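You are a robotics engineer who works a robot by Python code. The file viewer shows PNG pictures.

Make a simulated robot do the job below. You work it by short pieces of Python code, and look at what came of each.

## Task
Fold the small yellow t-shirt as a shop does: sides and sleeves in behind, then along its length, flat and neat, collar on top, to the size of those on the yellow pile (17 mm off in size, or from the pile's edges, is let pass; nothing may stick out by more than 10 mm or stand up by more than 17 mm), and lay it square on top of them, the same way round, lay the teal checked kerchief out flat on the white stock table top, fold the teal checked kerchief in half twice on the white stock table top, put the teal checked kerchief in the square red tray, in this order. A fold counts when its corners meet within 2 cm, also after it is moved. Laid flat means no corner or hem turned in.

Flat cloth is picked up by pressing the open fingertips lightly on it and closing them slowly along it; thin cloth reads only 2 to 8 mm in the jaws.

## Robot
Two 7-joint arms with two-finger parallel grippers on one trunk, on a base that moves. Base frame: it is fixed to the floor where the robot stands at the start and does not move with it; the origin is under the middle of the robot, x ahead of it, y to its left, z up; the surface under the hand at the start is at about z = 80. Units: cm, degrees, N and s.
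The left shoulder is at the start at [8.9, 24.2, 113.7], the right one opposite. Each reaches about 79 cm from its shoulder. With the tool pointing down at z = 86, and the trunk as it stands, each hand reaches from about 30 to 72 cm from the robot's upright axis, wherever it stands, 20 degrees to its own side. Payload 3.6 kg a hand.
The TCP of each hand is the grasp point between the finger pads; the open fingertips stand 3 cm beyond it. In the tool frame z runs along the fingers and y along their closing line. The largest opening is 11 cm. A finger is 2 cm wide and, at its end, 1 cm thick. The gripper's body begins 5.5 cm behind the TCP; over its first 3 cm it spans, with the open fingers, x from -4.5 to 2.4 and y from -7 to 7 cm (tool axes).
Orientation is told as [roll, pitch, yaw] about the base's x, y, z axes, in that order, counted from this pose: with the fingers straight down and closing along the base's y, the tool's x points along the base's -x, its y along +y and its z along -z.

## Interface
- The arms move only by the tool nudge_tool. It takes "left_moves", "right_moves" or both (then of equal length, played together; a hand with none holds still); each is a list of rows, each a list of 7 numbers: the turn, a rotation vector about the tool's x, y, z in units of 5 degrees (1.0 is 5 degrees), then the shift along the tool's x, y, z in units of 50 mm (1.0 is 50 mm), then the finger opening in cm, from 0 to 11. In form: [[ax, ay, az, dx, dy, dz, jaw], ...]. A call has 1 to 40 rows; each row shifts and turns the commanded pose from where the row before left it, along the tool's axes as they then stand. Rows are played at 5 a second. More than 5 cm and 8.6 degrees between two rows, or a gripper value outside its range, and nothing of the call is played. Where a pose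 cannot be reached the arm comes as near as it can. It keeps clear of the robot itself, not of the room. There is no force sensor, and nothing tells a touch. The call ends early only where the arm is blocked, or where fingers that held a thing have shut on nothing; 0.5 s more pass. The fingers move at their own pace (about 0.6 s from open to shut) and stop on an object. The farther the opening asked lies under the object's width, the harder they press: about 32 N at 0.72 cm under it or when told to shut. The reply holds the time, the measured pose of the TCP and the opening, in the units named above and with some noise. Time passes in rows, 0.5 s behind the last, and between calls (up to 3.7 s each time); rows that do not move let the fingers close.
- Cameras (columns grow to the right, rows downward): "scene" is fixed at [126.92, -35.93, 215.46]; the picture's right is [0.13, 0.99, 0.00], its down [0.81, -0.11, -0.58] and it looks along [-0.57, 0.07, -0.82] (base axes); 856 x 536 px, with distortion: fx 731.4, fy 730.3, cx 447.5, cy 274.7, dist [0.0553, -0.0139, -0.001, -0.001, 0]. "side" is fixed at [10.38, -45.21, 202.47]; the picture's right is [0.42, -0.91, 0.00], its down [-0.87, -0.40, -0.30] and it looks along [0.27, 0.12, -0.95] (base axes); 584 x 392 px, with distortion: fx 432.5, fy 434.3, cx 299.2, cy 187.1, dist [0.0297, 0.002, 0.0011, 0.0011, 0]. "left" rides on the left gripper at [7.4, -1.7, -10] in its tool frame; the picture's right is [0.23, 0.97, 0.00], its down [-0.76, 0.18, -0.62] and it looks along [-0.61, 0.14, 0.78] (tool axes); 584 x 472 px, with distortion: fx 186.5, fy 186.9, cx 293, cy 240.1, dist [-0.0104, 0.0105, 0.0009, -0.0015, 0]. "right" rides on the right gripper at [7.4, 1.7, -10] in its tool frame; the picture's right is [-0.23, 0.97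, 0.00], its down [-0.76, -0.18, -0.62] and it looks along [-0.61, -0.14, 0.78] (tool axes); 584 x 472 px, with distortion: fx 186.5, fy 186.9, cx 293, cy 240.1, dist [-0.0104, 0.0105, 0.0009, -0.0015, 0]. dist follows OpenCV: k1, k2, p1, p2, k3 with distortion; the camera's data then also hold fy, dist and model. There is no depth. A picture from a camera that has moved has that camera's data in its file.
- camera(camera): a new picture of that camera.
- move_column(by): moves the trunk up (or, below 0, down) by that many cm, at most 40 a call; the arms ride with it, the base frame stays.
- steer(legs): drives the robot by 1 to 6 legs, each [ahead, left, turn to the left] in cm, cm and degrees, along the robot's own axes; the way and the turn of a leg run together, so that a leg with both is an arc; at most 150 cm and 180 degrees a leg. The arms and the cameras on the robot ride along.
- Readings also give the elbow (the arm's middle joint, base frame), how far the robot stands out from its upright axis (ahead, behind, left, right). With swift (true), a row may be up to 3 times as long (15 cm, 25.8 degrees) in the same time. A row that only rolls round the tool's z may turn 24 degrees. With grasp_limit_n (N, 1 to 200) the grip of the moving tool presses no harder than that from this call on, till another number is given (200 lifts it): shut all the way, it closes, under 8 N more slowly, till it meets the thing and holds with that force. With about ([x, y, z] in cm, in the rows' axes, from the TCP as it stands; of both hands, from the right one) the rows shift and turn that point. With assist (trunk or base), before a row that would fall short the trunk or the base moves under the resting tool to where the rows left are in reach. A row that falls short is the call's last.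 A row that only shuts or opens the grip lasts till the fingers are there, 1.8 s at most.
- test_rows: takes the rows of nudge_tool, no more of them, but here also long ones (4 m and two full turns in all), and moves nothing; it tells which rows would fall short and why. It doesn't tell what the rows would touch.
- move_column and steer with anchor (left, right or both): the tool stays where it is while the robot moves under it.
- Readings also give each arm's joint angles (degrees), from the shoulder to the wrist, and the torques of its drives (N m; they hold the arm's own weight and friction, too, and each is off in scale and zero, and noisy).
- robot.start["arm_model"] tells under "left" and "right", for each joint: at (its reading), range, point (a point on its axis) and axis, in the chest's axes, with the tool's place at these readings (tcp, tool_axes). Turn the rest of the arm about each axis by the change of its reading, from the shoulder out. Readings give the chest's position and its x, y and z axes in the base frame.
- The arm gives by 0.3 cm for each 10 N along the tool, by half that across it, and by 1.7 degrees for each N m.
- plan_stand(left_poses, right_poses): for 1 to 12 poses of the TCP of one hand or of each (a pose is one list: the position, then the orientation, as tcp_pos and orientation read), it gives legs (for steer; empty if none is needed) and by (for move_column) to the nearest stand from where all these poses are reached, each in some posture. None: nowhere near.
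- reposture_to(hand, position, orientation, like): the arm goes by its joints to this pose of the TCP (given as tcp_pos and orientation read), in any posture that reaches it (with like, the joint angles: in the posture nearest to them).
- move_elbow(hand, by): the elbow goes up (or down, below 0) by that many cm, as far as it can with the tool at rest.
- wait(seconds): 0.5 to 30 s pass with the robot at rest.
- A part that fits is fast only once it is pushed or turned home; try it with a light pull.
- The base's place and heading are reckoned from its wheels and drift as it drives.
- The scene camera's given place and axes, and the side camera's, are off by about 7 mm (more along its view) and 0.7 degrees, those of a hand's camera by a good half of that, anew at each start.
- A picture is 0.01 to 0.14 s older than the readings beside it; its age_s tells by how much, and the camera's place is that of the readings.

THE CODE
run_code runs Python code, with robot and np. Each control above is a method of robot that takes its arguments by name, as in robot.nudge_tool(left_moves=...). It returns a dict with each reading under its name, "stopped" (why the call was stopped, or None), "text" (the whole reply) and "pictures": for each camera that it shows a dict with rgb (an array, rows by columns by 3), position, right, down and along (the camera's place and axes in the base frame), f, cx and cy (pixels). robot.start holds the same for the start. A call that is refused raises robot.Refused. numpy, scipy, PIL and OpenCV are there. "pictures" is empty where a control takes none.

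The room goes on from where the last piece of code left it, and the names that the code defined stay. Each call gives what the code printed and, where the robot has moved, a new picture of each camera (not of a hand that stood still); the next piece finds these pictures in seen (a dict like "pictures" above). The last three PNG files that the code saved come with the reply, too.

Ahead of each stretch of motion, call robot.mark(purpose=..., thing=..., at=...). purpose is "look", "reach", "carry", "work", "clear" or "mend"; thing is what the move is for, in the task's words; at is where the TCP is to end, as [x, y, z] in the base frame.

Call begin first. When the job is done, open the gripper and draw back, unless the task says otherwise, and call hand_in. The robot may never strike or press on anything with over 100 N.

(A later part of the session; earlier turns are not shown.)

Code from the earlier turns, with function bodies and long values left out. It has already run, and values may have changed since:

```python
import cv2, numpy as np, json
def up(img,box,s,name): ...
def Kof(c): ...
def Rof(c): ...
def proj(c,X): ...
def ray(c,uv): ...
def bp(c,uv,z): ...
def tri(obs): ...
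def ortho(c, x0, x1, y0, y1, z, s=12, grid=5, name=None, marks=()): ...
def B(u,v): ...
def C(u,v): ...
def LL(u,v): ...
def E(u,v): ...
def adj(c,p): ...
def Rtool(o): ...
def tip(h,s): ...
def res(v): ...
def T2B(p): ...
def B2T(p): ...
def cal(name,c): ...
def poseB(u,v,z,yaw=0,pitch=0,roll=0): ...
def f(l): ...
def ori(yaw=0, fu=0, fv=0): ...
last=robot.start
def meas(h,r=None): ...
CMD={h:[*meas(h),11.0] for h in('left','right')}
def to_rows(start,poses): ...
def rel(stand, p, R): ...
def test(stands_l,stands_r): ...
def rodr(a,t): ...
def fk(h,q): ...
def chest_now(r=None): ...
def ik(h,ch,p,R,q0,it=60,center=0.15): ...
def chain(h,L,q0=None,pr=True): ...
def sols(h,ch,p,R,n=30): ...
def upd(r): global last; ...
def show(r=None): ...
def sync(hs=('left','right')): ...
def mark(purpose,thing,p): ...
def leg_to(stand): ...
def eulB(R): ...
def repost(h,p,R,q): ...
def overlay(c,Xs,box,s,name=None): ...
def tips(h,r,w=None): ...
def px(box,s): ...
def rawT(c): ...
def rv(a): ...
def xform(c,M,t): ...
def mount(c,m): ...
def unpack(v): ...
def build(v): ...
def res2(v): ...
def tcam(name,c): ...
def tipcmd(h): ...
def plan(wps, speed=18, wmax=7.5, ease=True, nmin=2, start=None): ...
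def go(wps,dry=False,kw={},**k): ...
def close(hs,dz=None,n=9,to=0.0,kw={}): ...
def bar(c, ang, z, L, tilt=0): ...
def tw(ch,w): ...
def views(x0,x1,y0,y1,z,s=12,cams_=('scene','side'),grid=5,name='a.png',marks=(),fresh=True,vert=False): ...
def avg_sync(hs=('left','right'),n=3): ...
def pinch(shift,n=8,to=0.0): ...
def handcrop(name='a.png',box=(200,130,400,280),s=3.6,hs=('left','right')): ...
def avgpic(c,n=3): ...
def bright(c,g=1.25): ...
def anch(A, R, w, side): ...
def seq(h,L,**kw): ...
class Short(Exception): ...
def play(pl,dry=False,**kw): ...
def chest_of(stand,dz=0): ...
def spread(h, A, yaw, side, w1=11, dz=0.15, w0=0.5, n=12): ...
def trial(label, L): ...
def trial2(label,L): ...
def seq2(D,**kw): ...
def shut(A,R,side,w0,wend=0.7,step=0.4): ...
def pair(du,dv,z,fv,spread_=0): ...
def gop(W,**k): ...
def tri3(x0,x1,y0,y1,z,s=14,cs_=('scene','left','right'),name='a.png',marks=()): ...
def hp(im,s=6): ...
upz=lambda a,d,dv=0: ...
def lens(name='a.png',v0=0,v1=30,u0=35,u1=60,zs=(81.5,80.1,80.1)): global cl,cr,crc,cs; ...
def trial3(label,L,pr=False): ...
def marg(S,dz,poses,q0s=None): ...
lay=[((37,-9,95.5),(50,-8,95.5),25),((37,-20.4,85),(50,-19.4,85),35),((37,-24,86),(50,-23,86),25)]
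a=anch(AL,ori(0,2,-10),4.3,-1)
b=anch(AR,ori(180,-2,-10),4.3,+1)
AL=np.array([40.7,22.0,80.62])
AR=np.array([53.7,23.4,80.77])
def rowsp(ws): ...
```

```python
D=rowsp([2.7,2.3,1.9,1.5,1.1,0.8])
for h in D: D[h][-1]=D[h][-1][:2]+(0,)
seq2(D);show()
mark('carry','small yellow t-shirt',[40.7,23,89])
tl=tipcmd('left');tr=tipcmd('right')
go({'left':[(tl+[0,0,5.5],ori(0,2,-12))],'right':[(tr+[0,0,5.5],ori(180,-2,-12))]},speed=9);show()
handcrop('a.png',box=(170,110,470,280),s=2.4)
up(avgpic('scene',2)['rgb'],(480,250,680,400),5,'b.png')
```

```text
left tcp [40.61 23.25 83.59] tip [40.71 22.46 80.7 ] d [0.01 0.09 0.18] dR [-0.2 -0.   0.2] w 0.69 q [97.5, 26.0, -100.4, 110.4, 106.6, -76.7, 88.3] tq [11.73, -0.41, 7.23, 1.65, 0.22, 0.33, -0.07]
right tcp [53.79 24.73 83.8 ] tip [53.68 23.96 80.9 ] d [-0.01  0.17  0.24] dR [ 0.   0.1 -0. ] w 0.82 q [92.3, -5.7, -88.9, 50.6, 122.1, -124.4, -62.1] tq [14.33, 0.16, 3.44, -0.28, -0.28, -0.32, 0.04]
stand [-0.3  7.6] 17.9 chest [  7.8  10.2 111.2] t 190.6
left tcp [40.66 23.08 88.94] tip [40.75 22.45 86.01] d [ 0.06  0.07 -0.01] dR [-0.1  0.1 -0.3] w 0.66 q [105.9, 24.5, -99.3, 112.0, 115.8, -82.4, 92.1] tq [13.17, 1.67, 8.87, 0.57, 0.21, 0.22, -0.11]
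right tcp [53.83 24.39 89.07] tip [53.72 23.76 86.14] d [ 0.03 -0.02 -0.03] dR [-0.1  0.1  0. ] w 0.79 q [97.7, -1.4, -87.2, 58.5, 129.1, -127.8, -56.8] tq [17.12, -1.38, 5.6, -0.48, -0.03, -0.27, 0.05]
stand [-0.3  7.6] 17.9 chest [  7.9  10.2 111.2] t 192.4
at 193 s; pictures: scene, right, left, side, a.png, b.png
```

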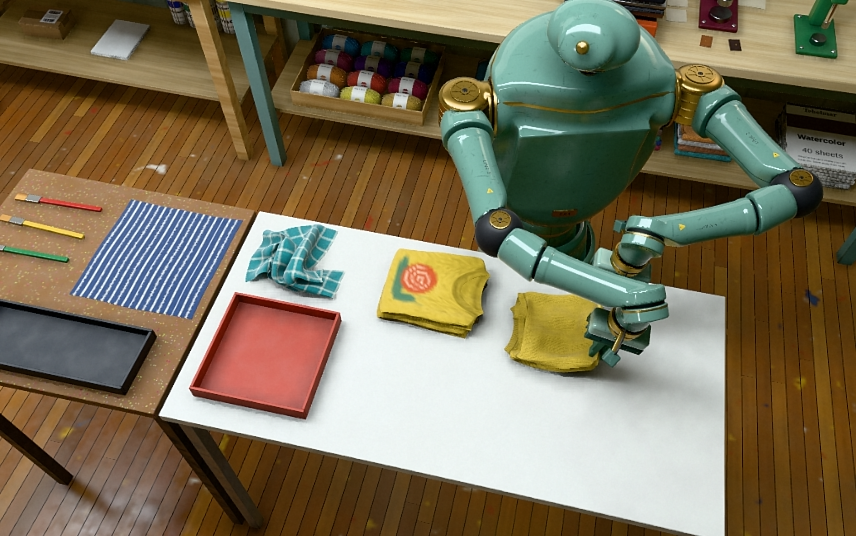

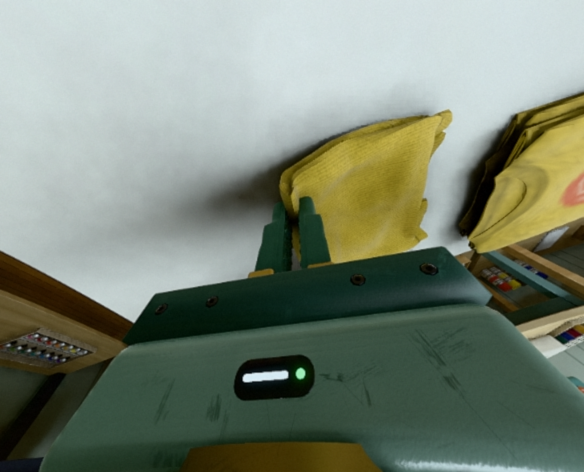

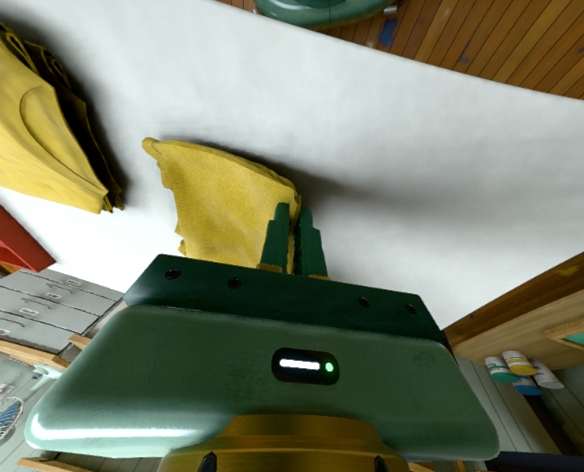

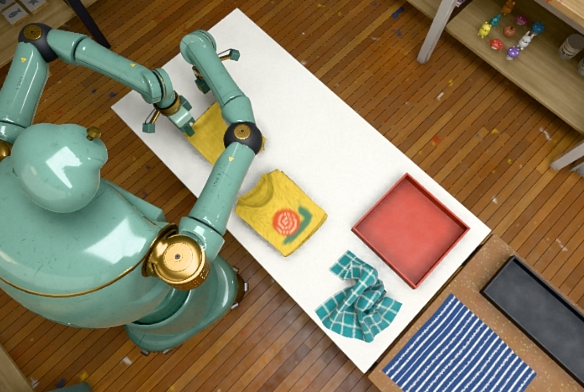

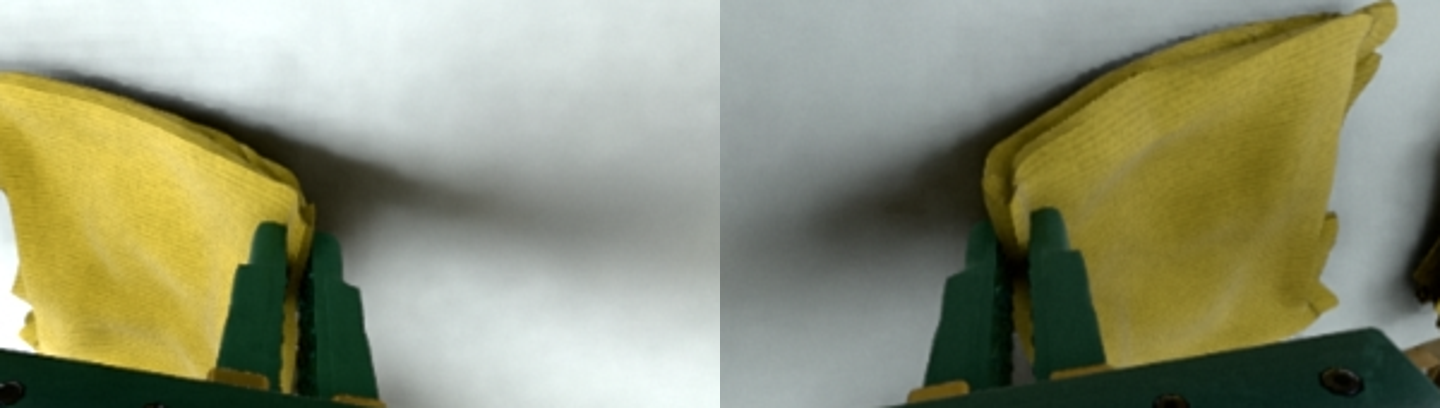

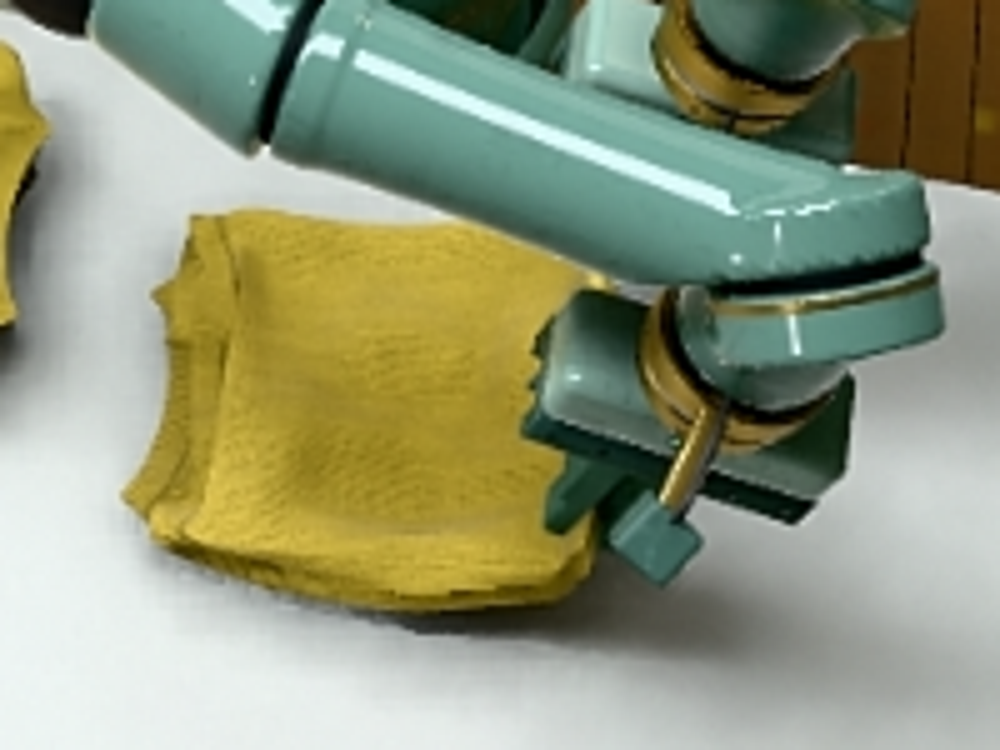

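```python
mark('carry','small yellow t-shirt',[40.7,30,104])
pl0=np.array([40.7,0,0]);pr0=np.array([53.75,1.25,0])
W=[pair(0,24.3,92.5,-3),pair(0,27.8,98.3,8),pair(0,30.5,101,15)]
gop(W,speed=14);show()
handcrop('a.png',box=(170,110,470,280),s=2.4)
up(avgpic('scene',2)['rgb'],(520,220,720,400),5,'b.png')
up(avgpic('side',3)['rgb'],(130,30,290,190),6,'c.png')
```

```text
left tcp [ 40.62  29.74 103.94] tip [ 40.73  30.52 101.05] d [0.02 0.01 0.04] dR [ 0.2 -0.1  0.1] w 0.66 q [135.6, 19.2, -105.0, 107.2, 146.4, -111.4, 100.1] tq [12.37, 2.34, 7.56, -2.96, 0.02, -0.2, -0.1]
right tcp [ 53.87  31.07 103.99] tip [ 53.76  31.84 101.09] d [ 0.02  0.09 -0.01] dR [-0.   0.1 -0.1] w 0.79 q [105.8, -0.1, -69.7, 60.4, 126.4, -116.4, -62.2] tq [17.17, 0.59, 5.74, 0.31, -0.06, 0.1, 0.05]
stand [-0.3  7.6] 17.9 chest [  7.9  10.2 111.2] t 195.2
at 196 s; pictures: scene, right, left, side, a.png, b.png, c.png
```

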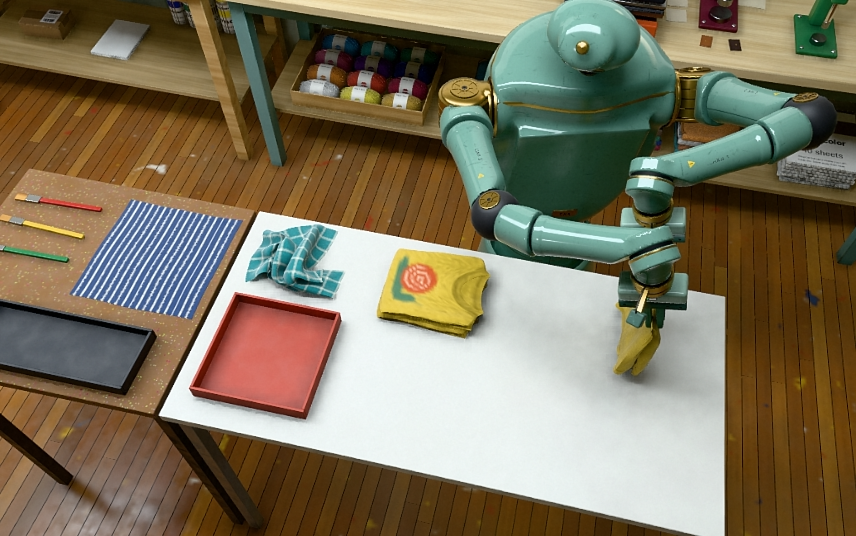

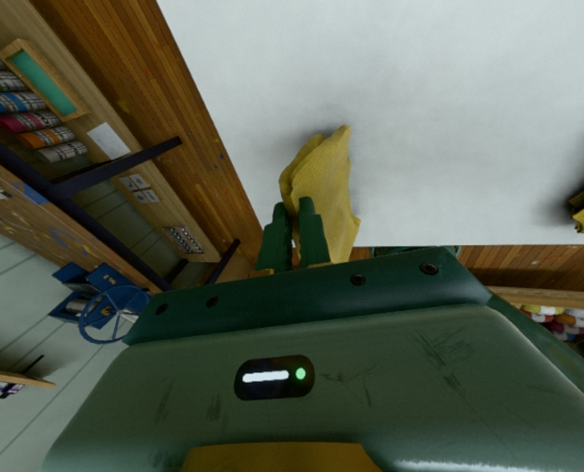

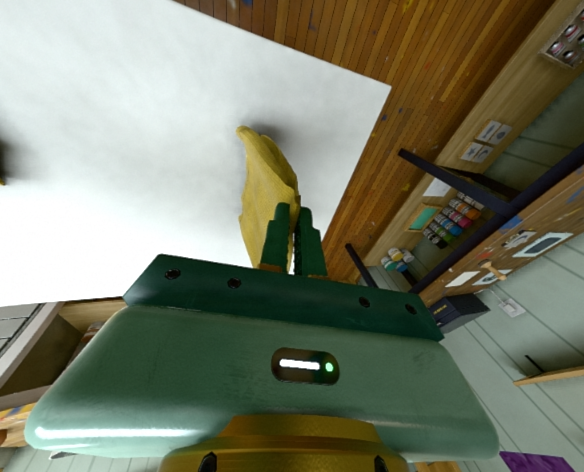

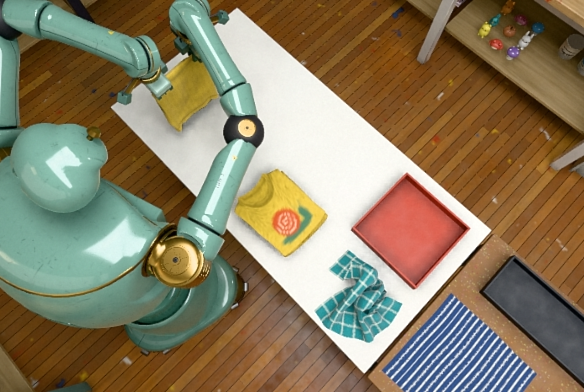

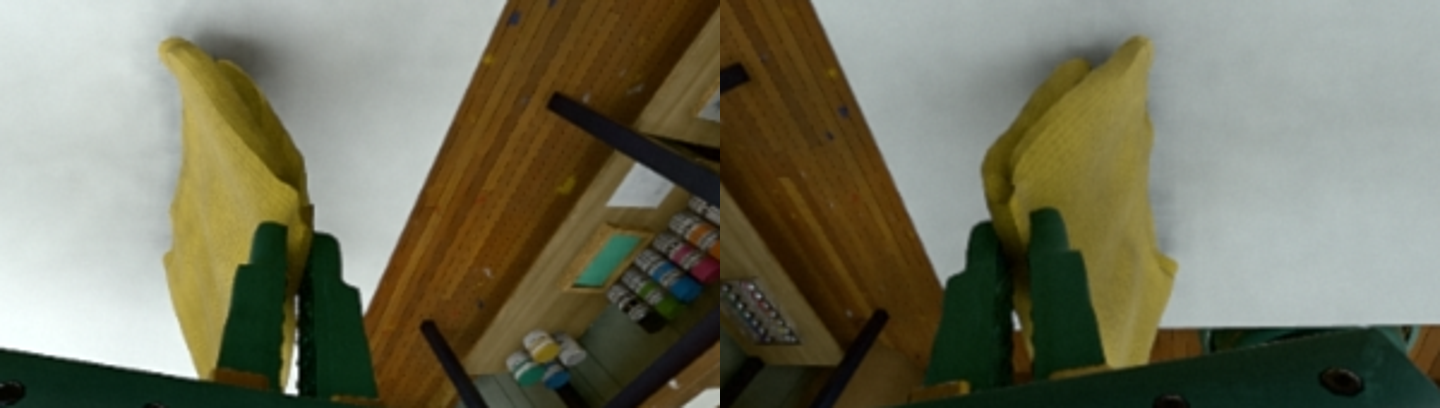

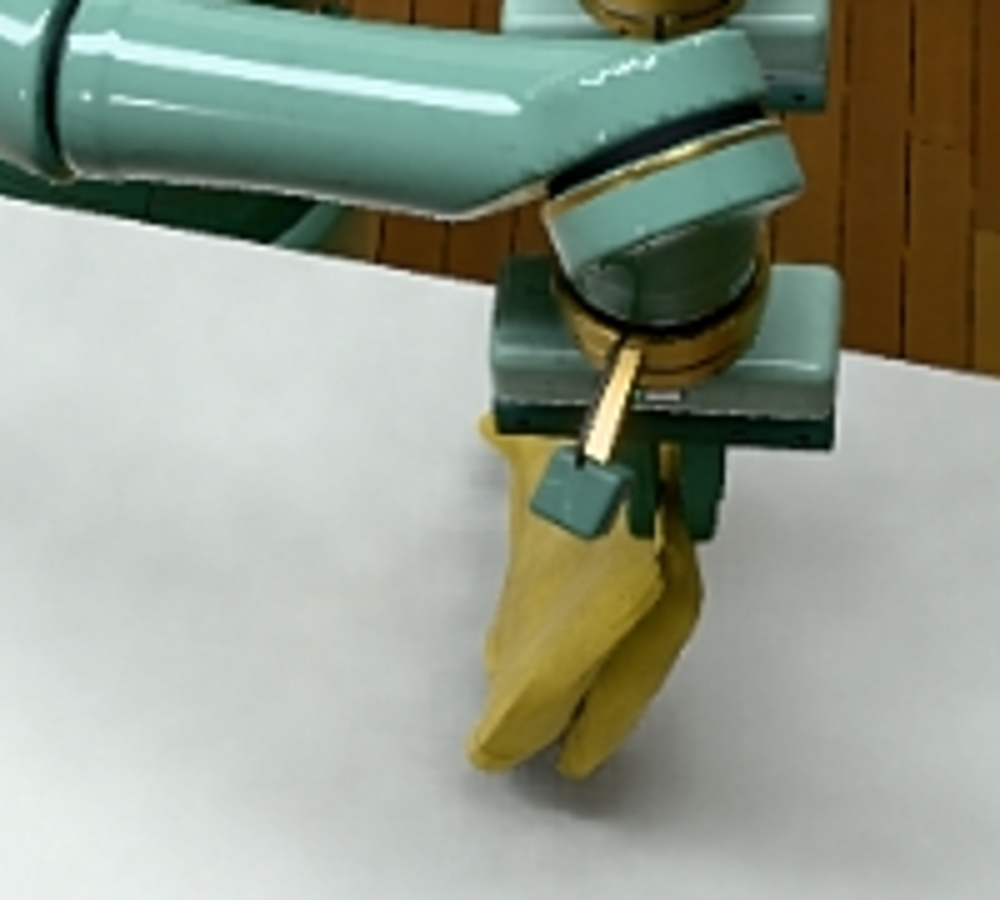

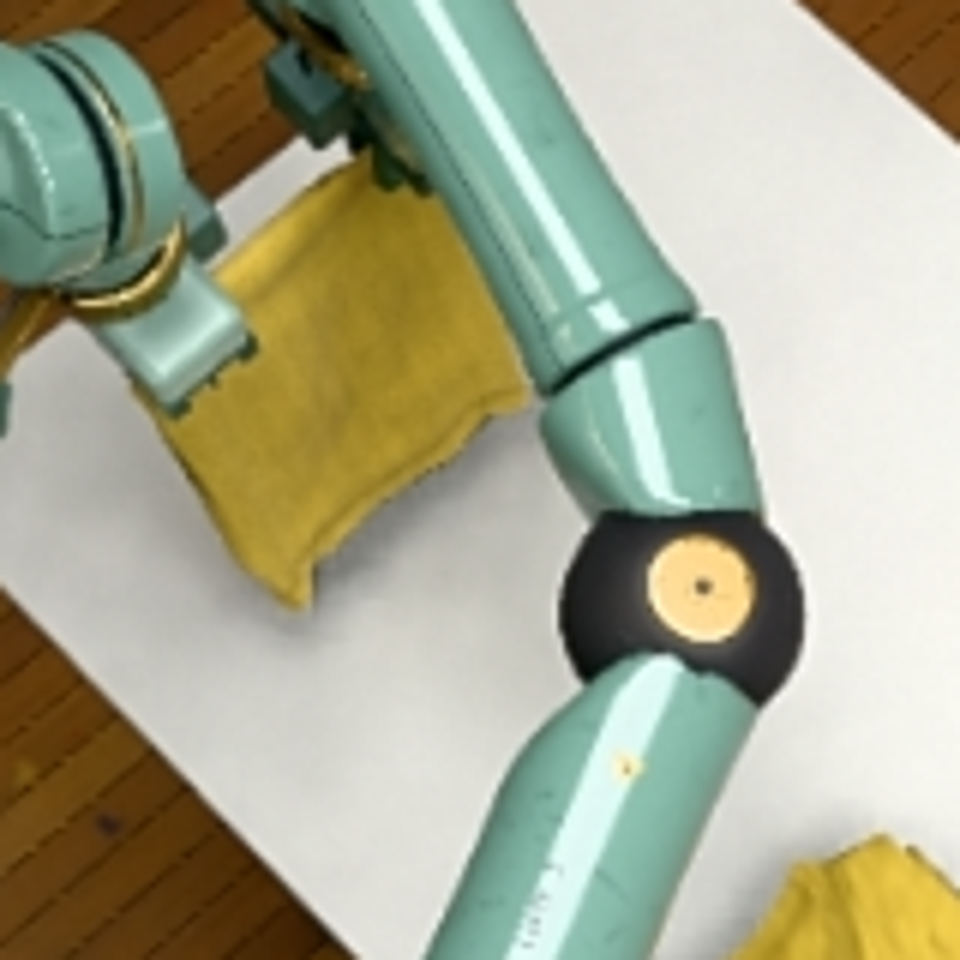

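```python
cl=avgpic('left',3);cr=avgpic('right',3);cs=avgpic('scene',3);cd=avgpic('side',3)
crc=dict(cr);crc['position']=cr['position']+np.array([0.4,-0.8,-0.1])
print(tri([(cl,(240,126.7)),(crc,(360,220.4)),(cs,(616.4,304)),(cd,(130+305/6,30+610/6))]))
print(tri([(cl,(238.8,216)),(crc,(347,125.8)),(cs,(615,373)),(cd,(130+530/6,30+405/6))]))
print('far shoulder',tri([(crc,(170+(1078-720)/2.4,110+58/2.4)),(cs,(520+575/5,220+778/5))]))
print('hem mid',tri([(cs,(520+487/5,220+665/5)),(cd,(130+485/6,30+415/6))]))
```

```text
(array([39.10480554, 26.54993167, 82.68476403]), [array([-3. , -0.7]), array([-1.3, -0.1]), array([-0.3,  0.5]), array([-0.8, -0.4])])
(array([55.11384924, 27.74944357, 81.66867637]), [array([0.7, 0. ]), array([ 0.4, -0.1]), array([-1.2,  0.2]), array([-0.4, -0.3])])
far shoulder (array([54.86135719, 31.85007718, 81.96706065]), [array([-0.3,  0.1]), array([-0.2, -0. ])])
hem mid (array([52.30442688, 27.35238818, 84.74456302]), [array([-1.3,  0.5]), array([-0.8, -0.4])])
at 196 s; pictures: none, as the robot has not moved
```

```python
mark('carry','small yellow t-shirt',[37,-4.5,102.3])
gop([pair(0,30.2,99.4,15)],speed=8)
st=B2T([*last['robot x, y, heading'][:2],0])
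lg=leg_to((st[0]-3.8,st[1]-33.8,17.9));print(lg)
r=upd(robot.steer(legs=[lg]));sync();show();print(r['stopped'])
handcrop('a.png',box=(150,90,450,280),s=2.4)
up(avgpic('scene',2)['rgb'],(360,180,560,360),5,'b.png')
up(avgpic('side',3)['rgb'],(190,120,350,280),6,'c.png')
```

```text
[-14.0, -31.0, -0.0]
left tcp [ 36.92  -5.08 102.41] tip [37.03 -4.3  99.52] d [0. 0. 0.] dR [0. 0. 0.] w 0.66 q [133.8, 18.8, -105.5, 108.1, 143.9, -109.8, 100.7] tq [12.7, 2.34, 7.44, -2.8, -0.05, -0.22, -0.07]
right tcp [ 50.21  -3.76 102.46] tip [50.1  -2.98 99.57] d [0. 0. 0.] dR [0. 0. 0.] w 0.79 q [103.7, 1.2, -70.0, 63.1, 124.5, -114.9, -62.3] tq [17.48, -0.38, 5.91, 0.49, -0.12, 0.09, 0.04]
stand [ -3.5 -26.7] 18.4 chest [  4.4 -24.6 111.2] t 199.4
None
at 200 s; pictures: scene, right, left, side, a.png, b.png, c.png
```

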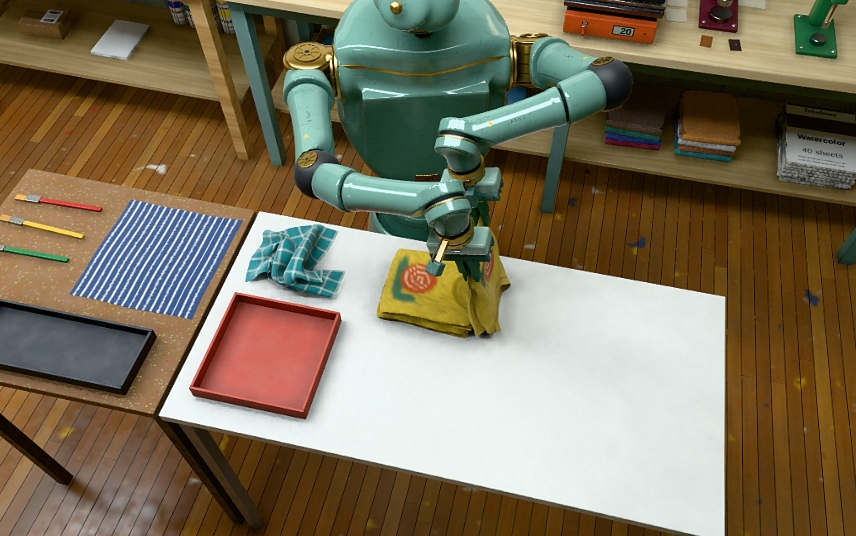

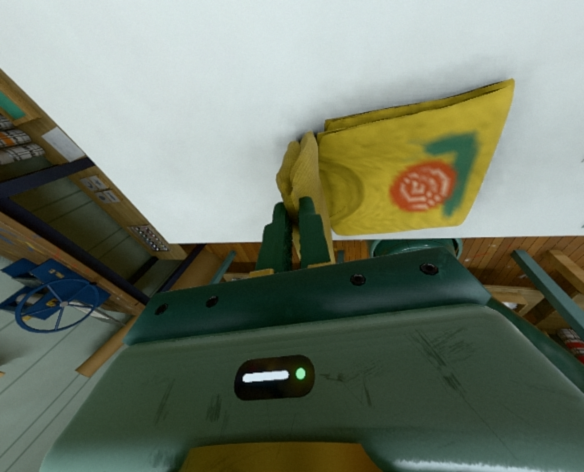

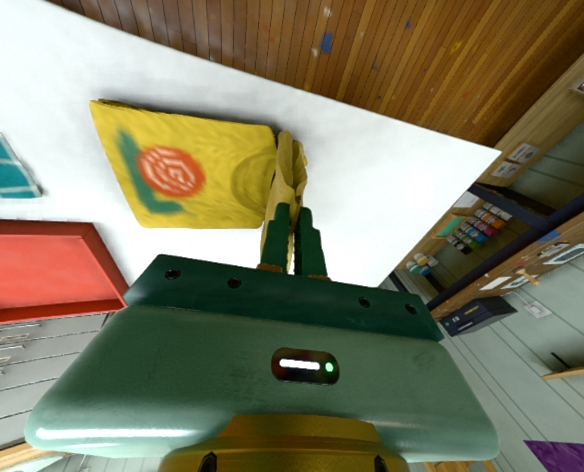

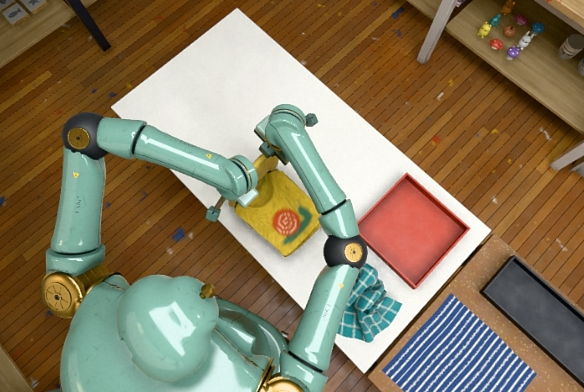

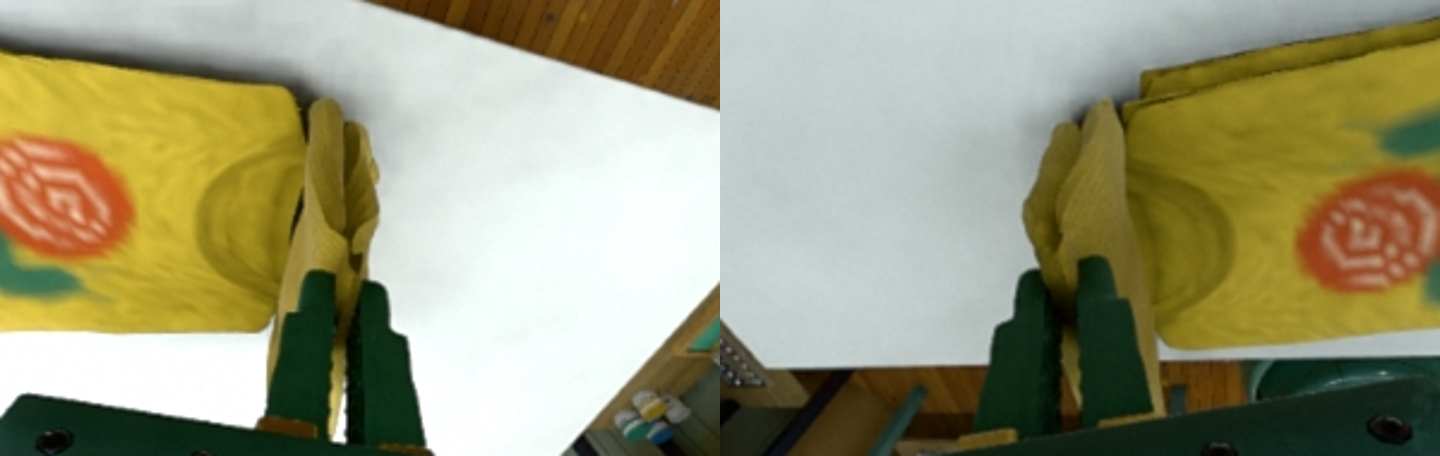

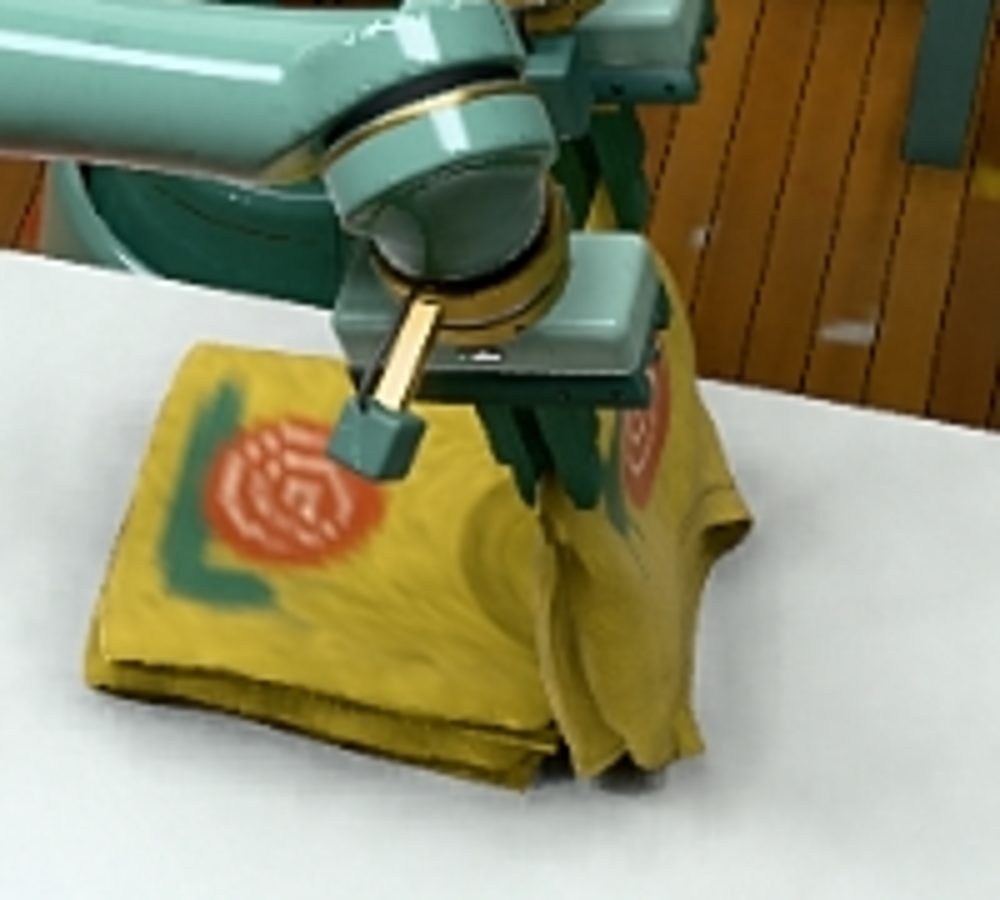

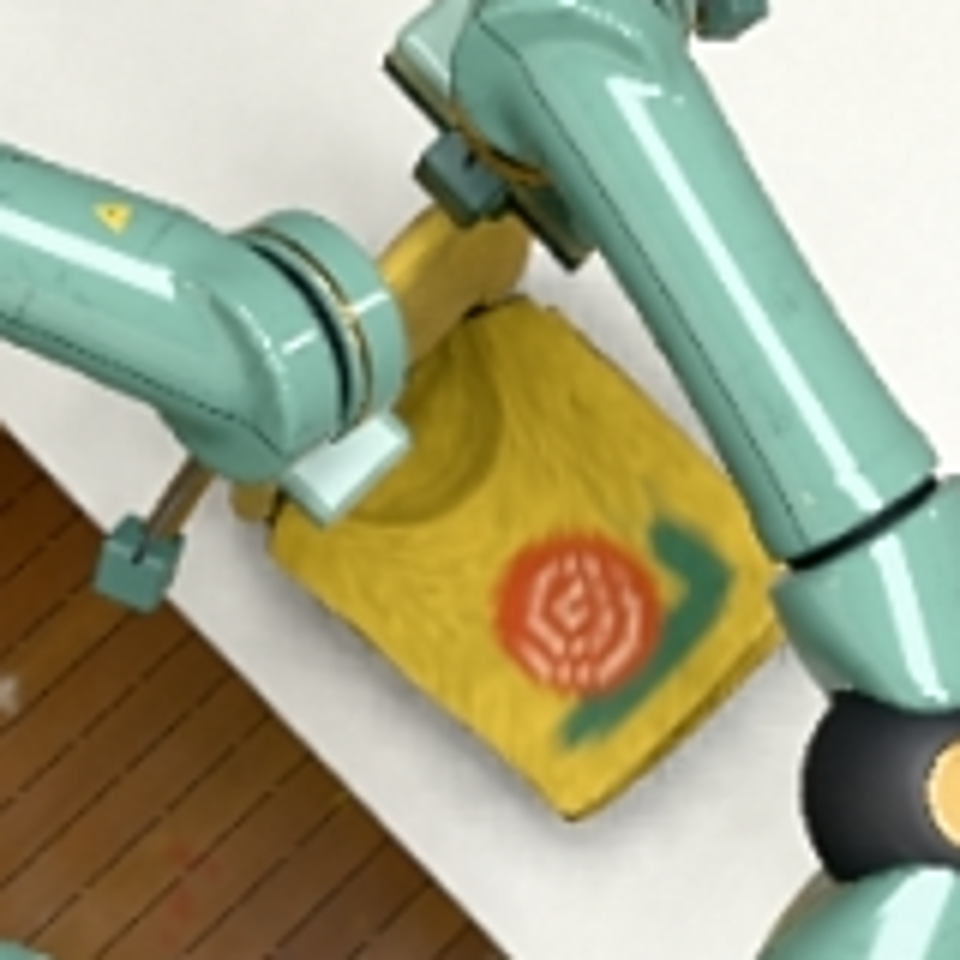

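```python
lens(v0=-26,v1=4,u0=31,u1=56,zs=(83,83,83))
pl0=np.array([37.0,0,0]);pr0=np.array([50.05,1.25,0])
W=[pair(0,-8.5,96.3,24),pair(0,-13,92,32),pair(0.1,-16.5,88,35),pair(0.2,-18,86,35)]
print(gop(W+[pair(0.3,-20.8,85,35)],dry=True,speed=12))
print(marg((-3.5,-26.7,18.4),-3,[((37.3,-20.8,85),(50.3,-19.5,85),35),((37.3,-24,86),(50.3,-23,86),25)]))
```

```text
12 rows: every row is in reach
None
{'l': ([0, 1], [76, 77]), 'r': ([37, 36], [106, 107])}
at 200 s; pictures: scene, side, a.png
```

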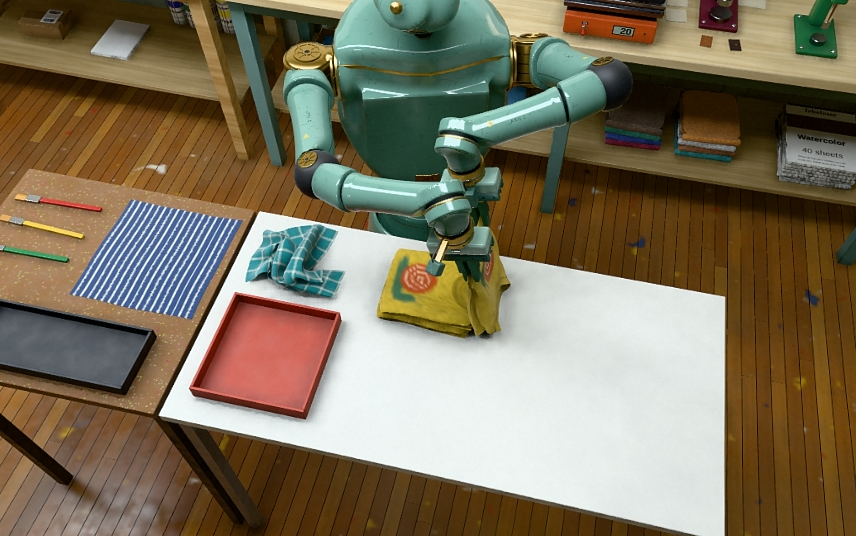

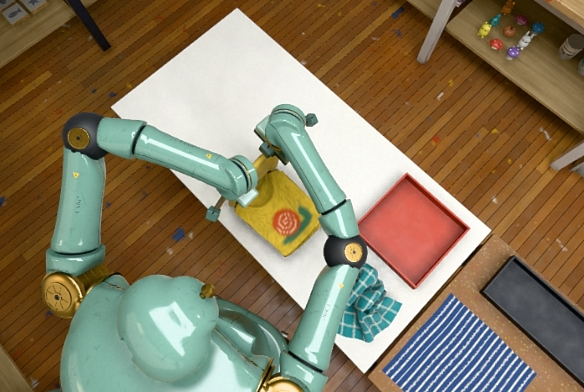

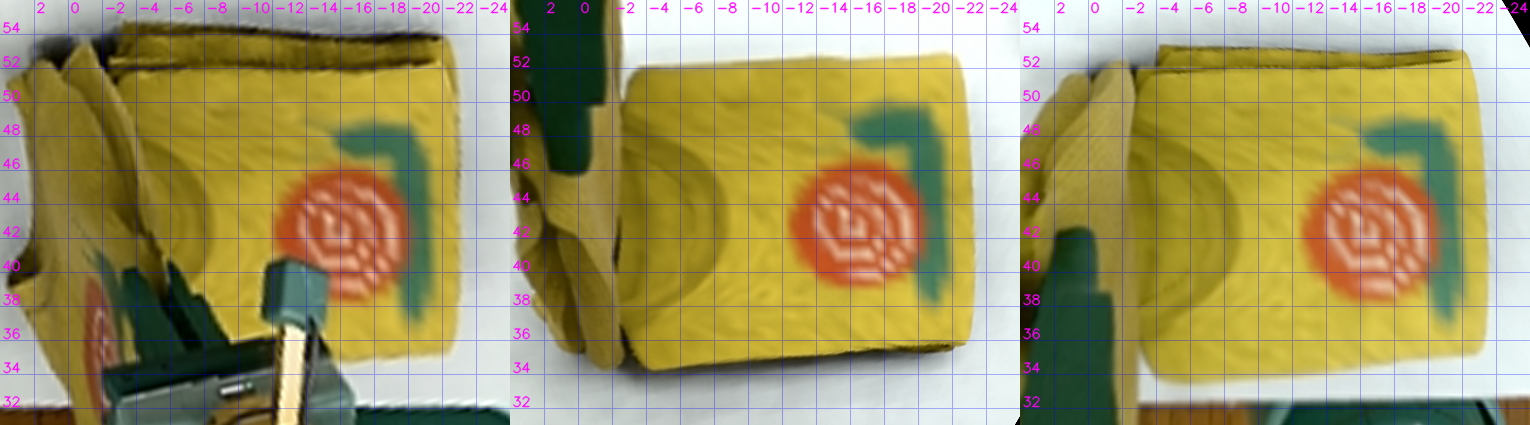

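```python
mark('carry','small yellow t-shirt',[37.3,-19.5,88.5])
pl0=np.array([37.0,0,0]);pr0=np.array([50.05,1.3,0])
W=[pair(0,-8.5,96.3,24),pair(0.05,-13,92,32),pair(0.15,-16.3,88.2,35),pair(0.25,-18,86.2,35)]
gop(W,speed=11);show()
lens(v0=-26,v1=6,u0=31,u1=56,zs=(84,84,84))
up(cs['rgb'],(350,190,550,360),5,'b.png')
handcrop('c.png',box=(150,110,450,280),s=2.4)
```

```text
left tcp [ 37.16 -19.58  88.65] tip [ 37.26 -17.86  86.2 ] d [ 0.01  0.14 -0.01] dR [ 0.1 -0.1  0.1] w 0.63 q [115.6, -20.7, -113.0, 84.1, 141.1, -122.7, 124.0] tq [11.8, 4.22, 7.32, -1.6, -0.1, -0.36, -0.05]
right tcp [ 50.37 -18.26  88.73] tip [ 50.27 -16.53  86.28] d [-0.03  0.16 -0.03] dR [0.2 0.  0.1] w 0.76 q [69.0, 36.6, -56.5, 103.9, 102.7, -86.8, -80.7] tq [13.37, 0.6, 6.6, 1.87, 0.05, 0.43, 0.08]
stand [ -3.2 -27.2] 18.2 chest [  4.4 -24.5 111.2] t 202.6
at 205 s; pictures: scene, right, left, side, a.png, b.png, c.png
```

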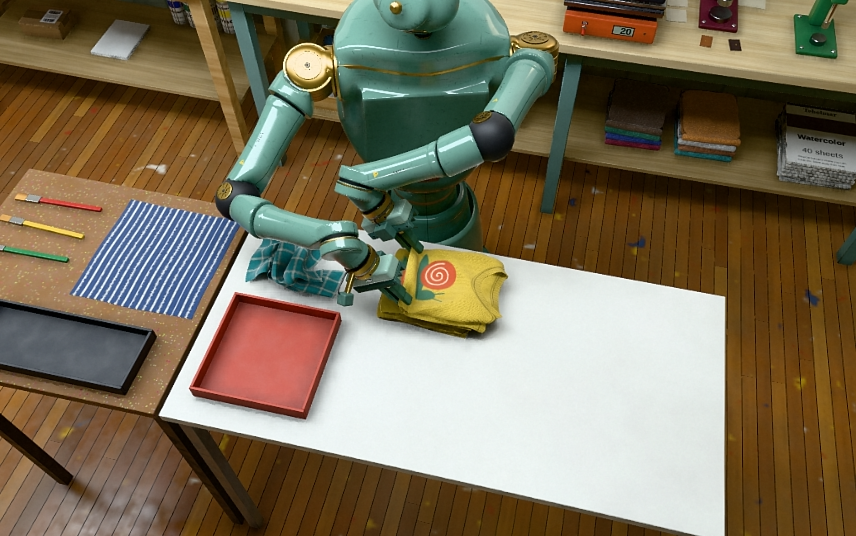

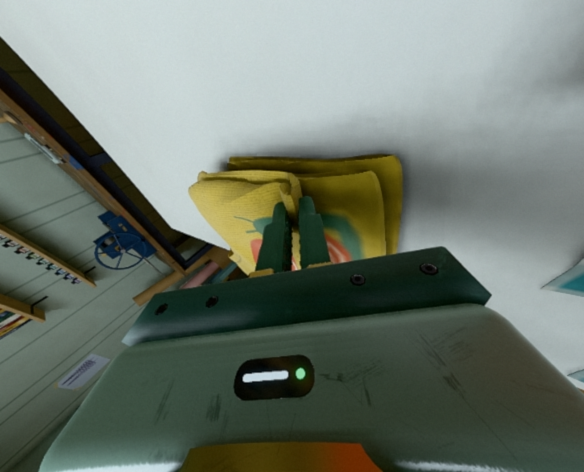

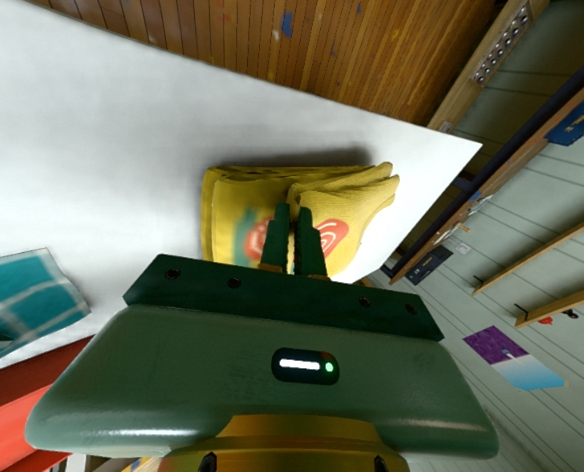

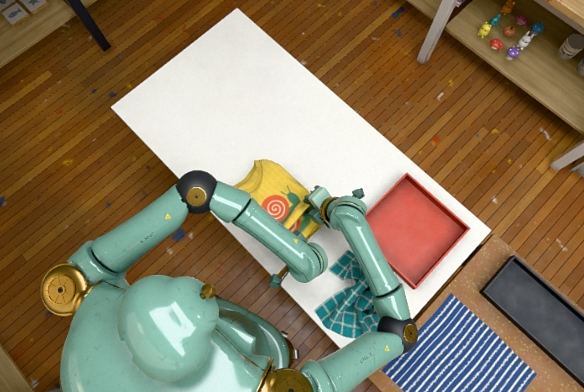

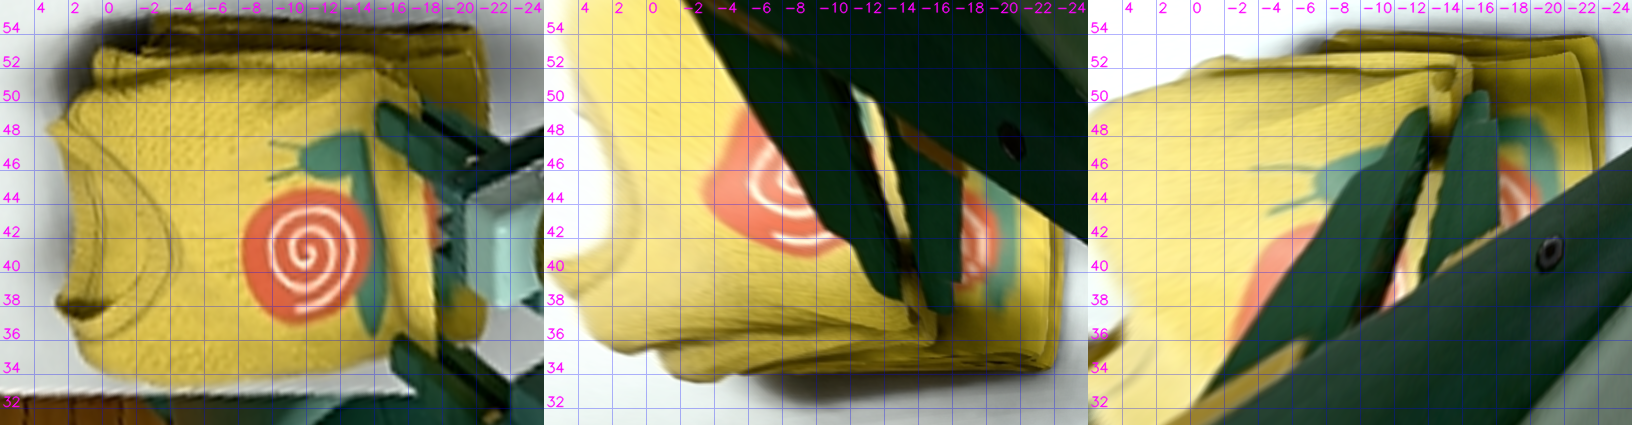

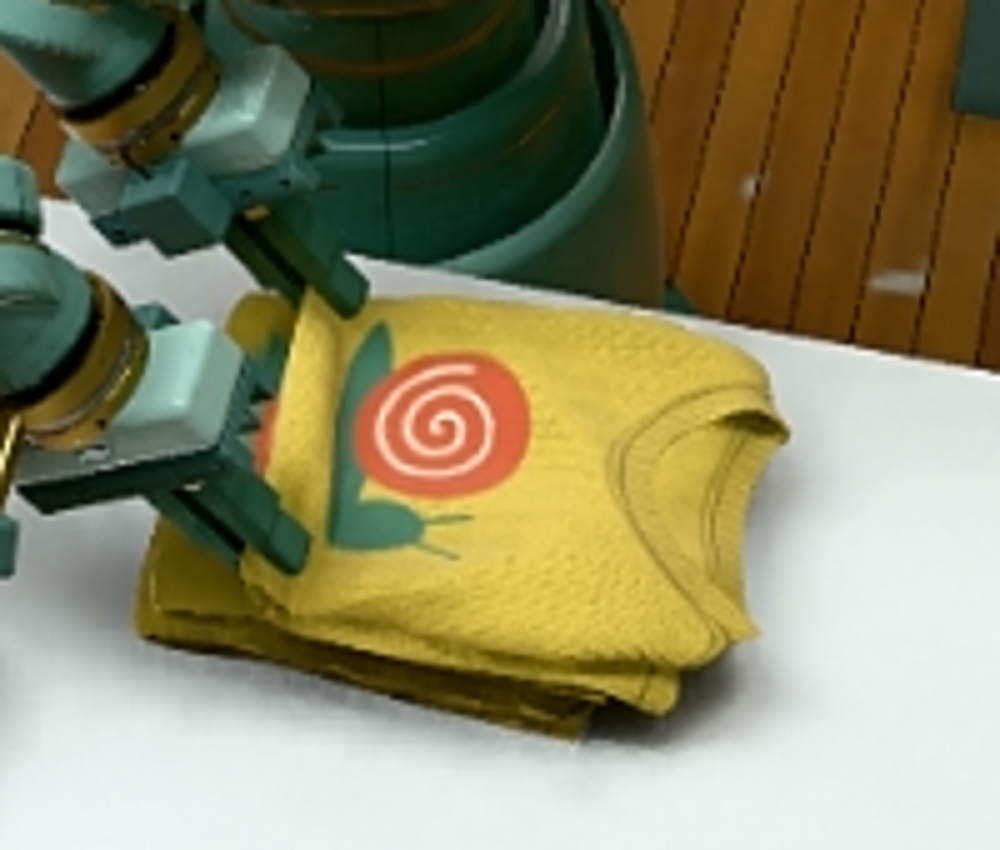

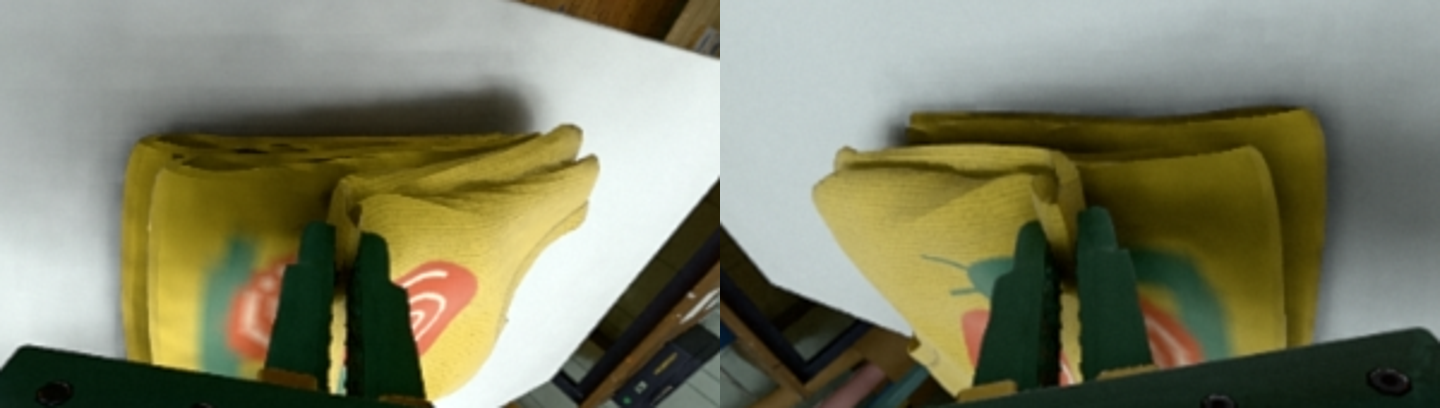

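```python
cd=avgpic('side',4)
up(cl['rgb'],(280,145,410,235),11,'a.png')
up(bright(crc,1.1)['rgb'],(175,140,305,230),11,'b.png')
up(cs['rgb'],(380,235,520,345),10,'c.png')
```

```text
at 209 s; pictures: a.png, b.png, c.png
```

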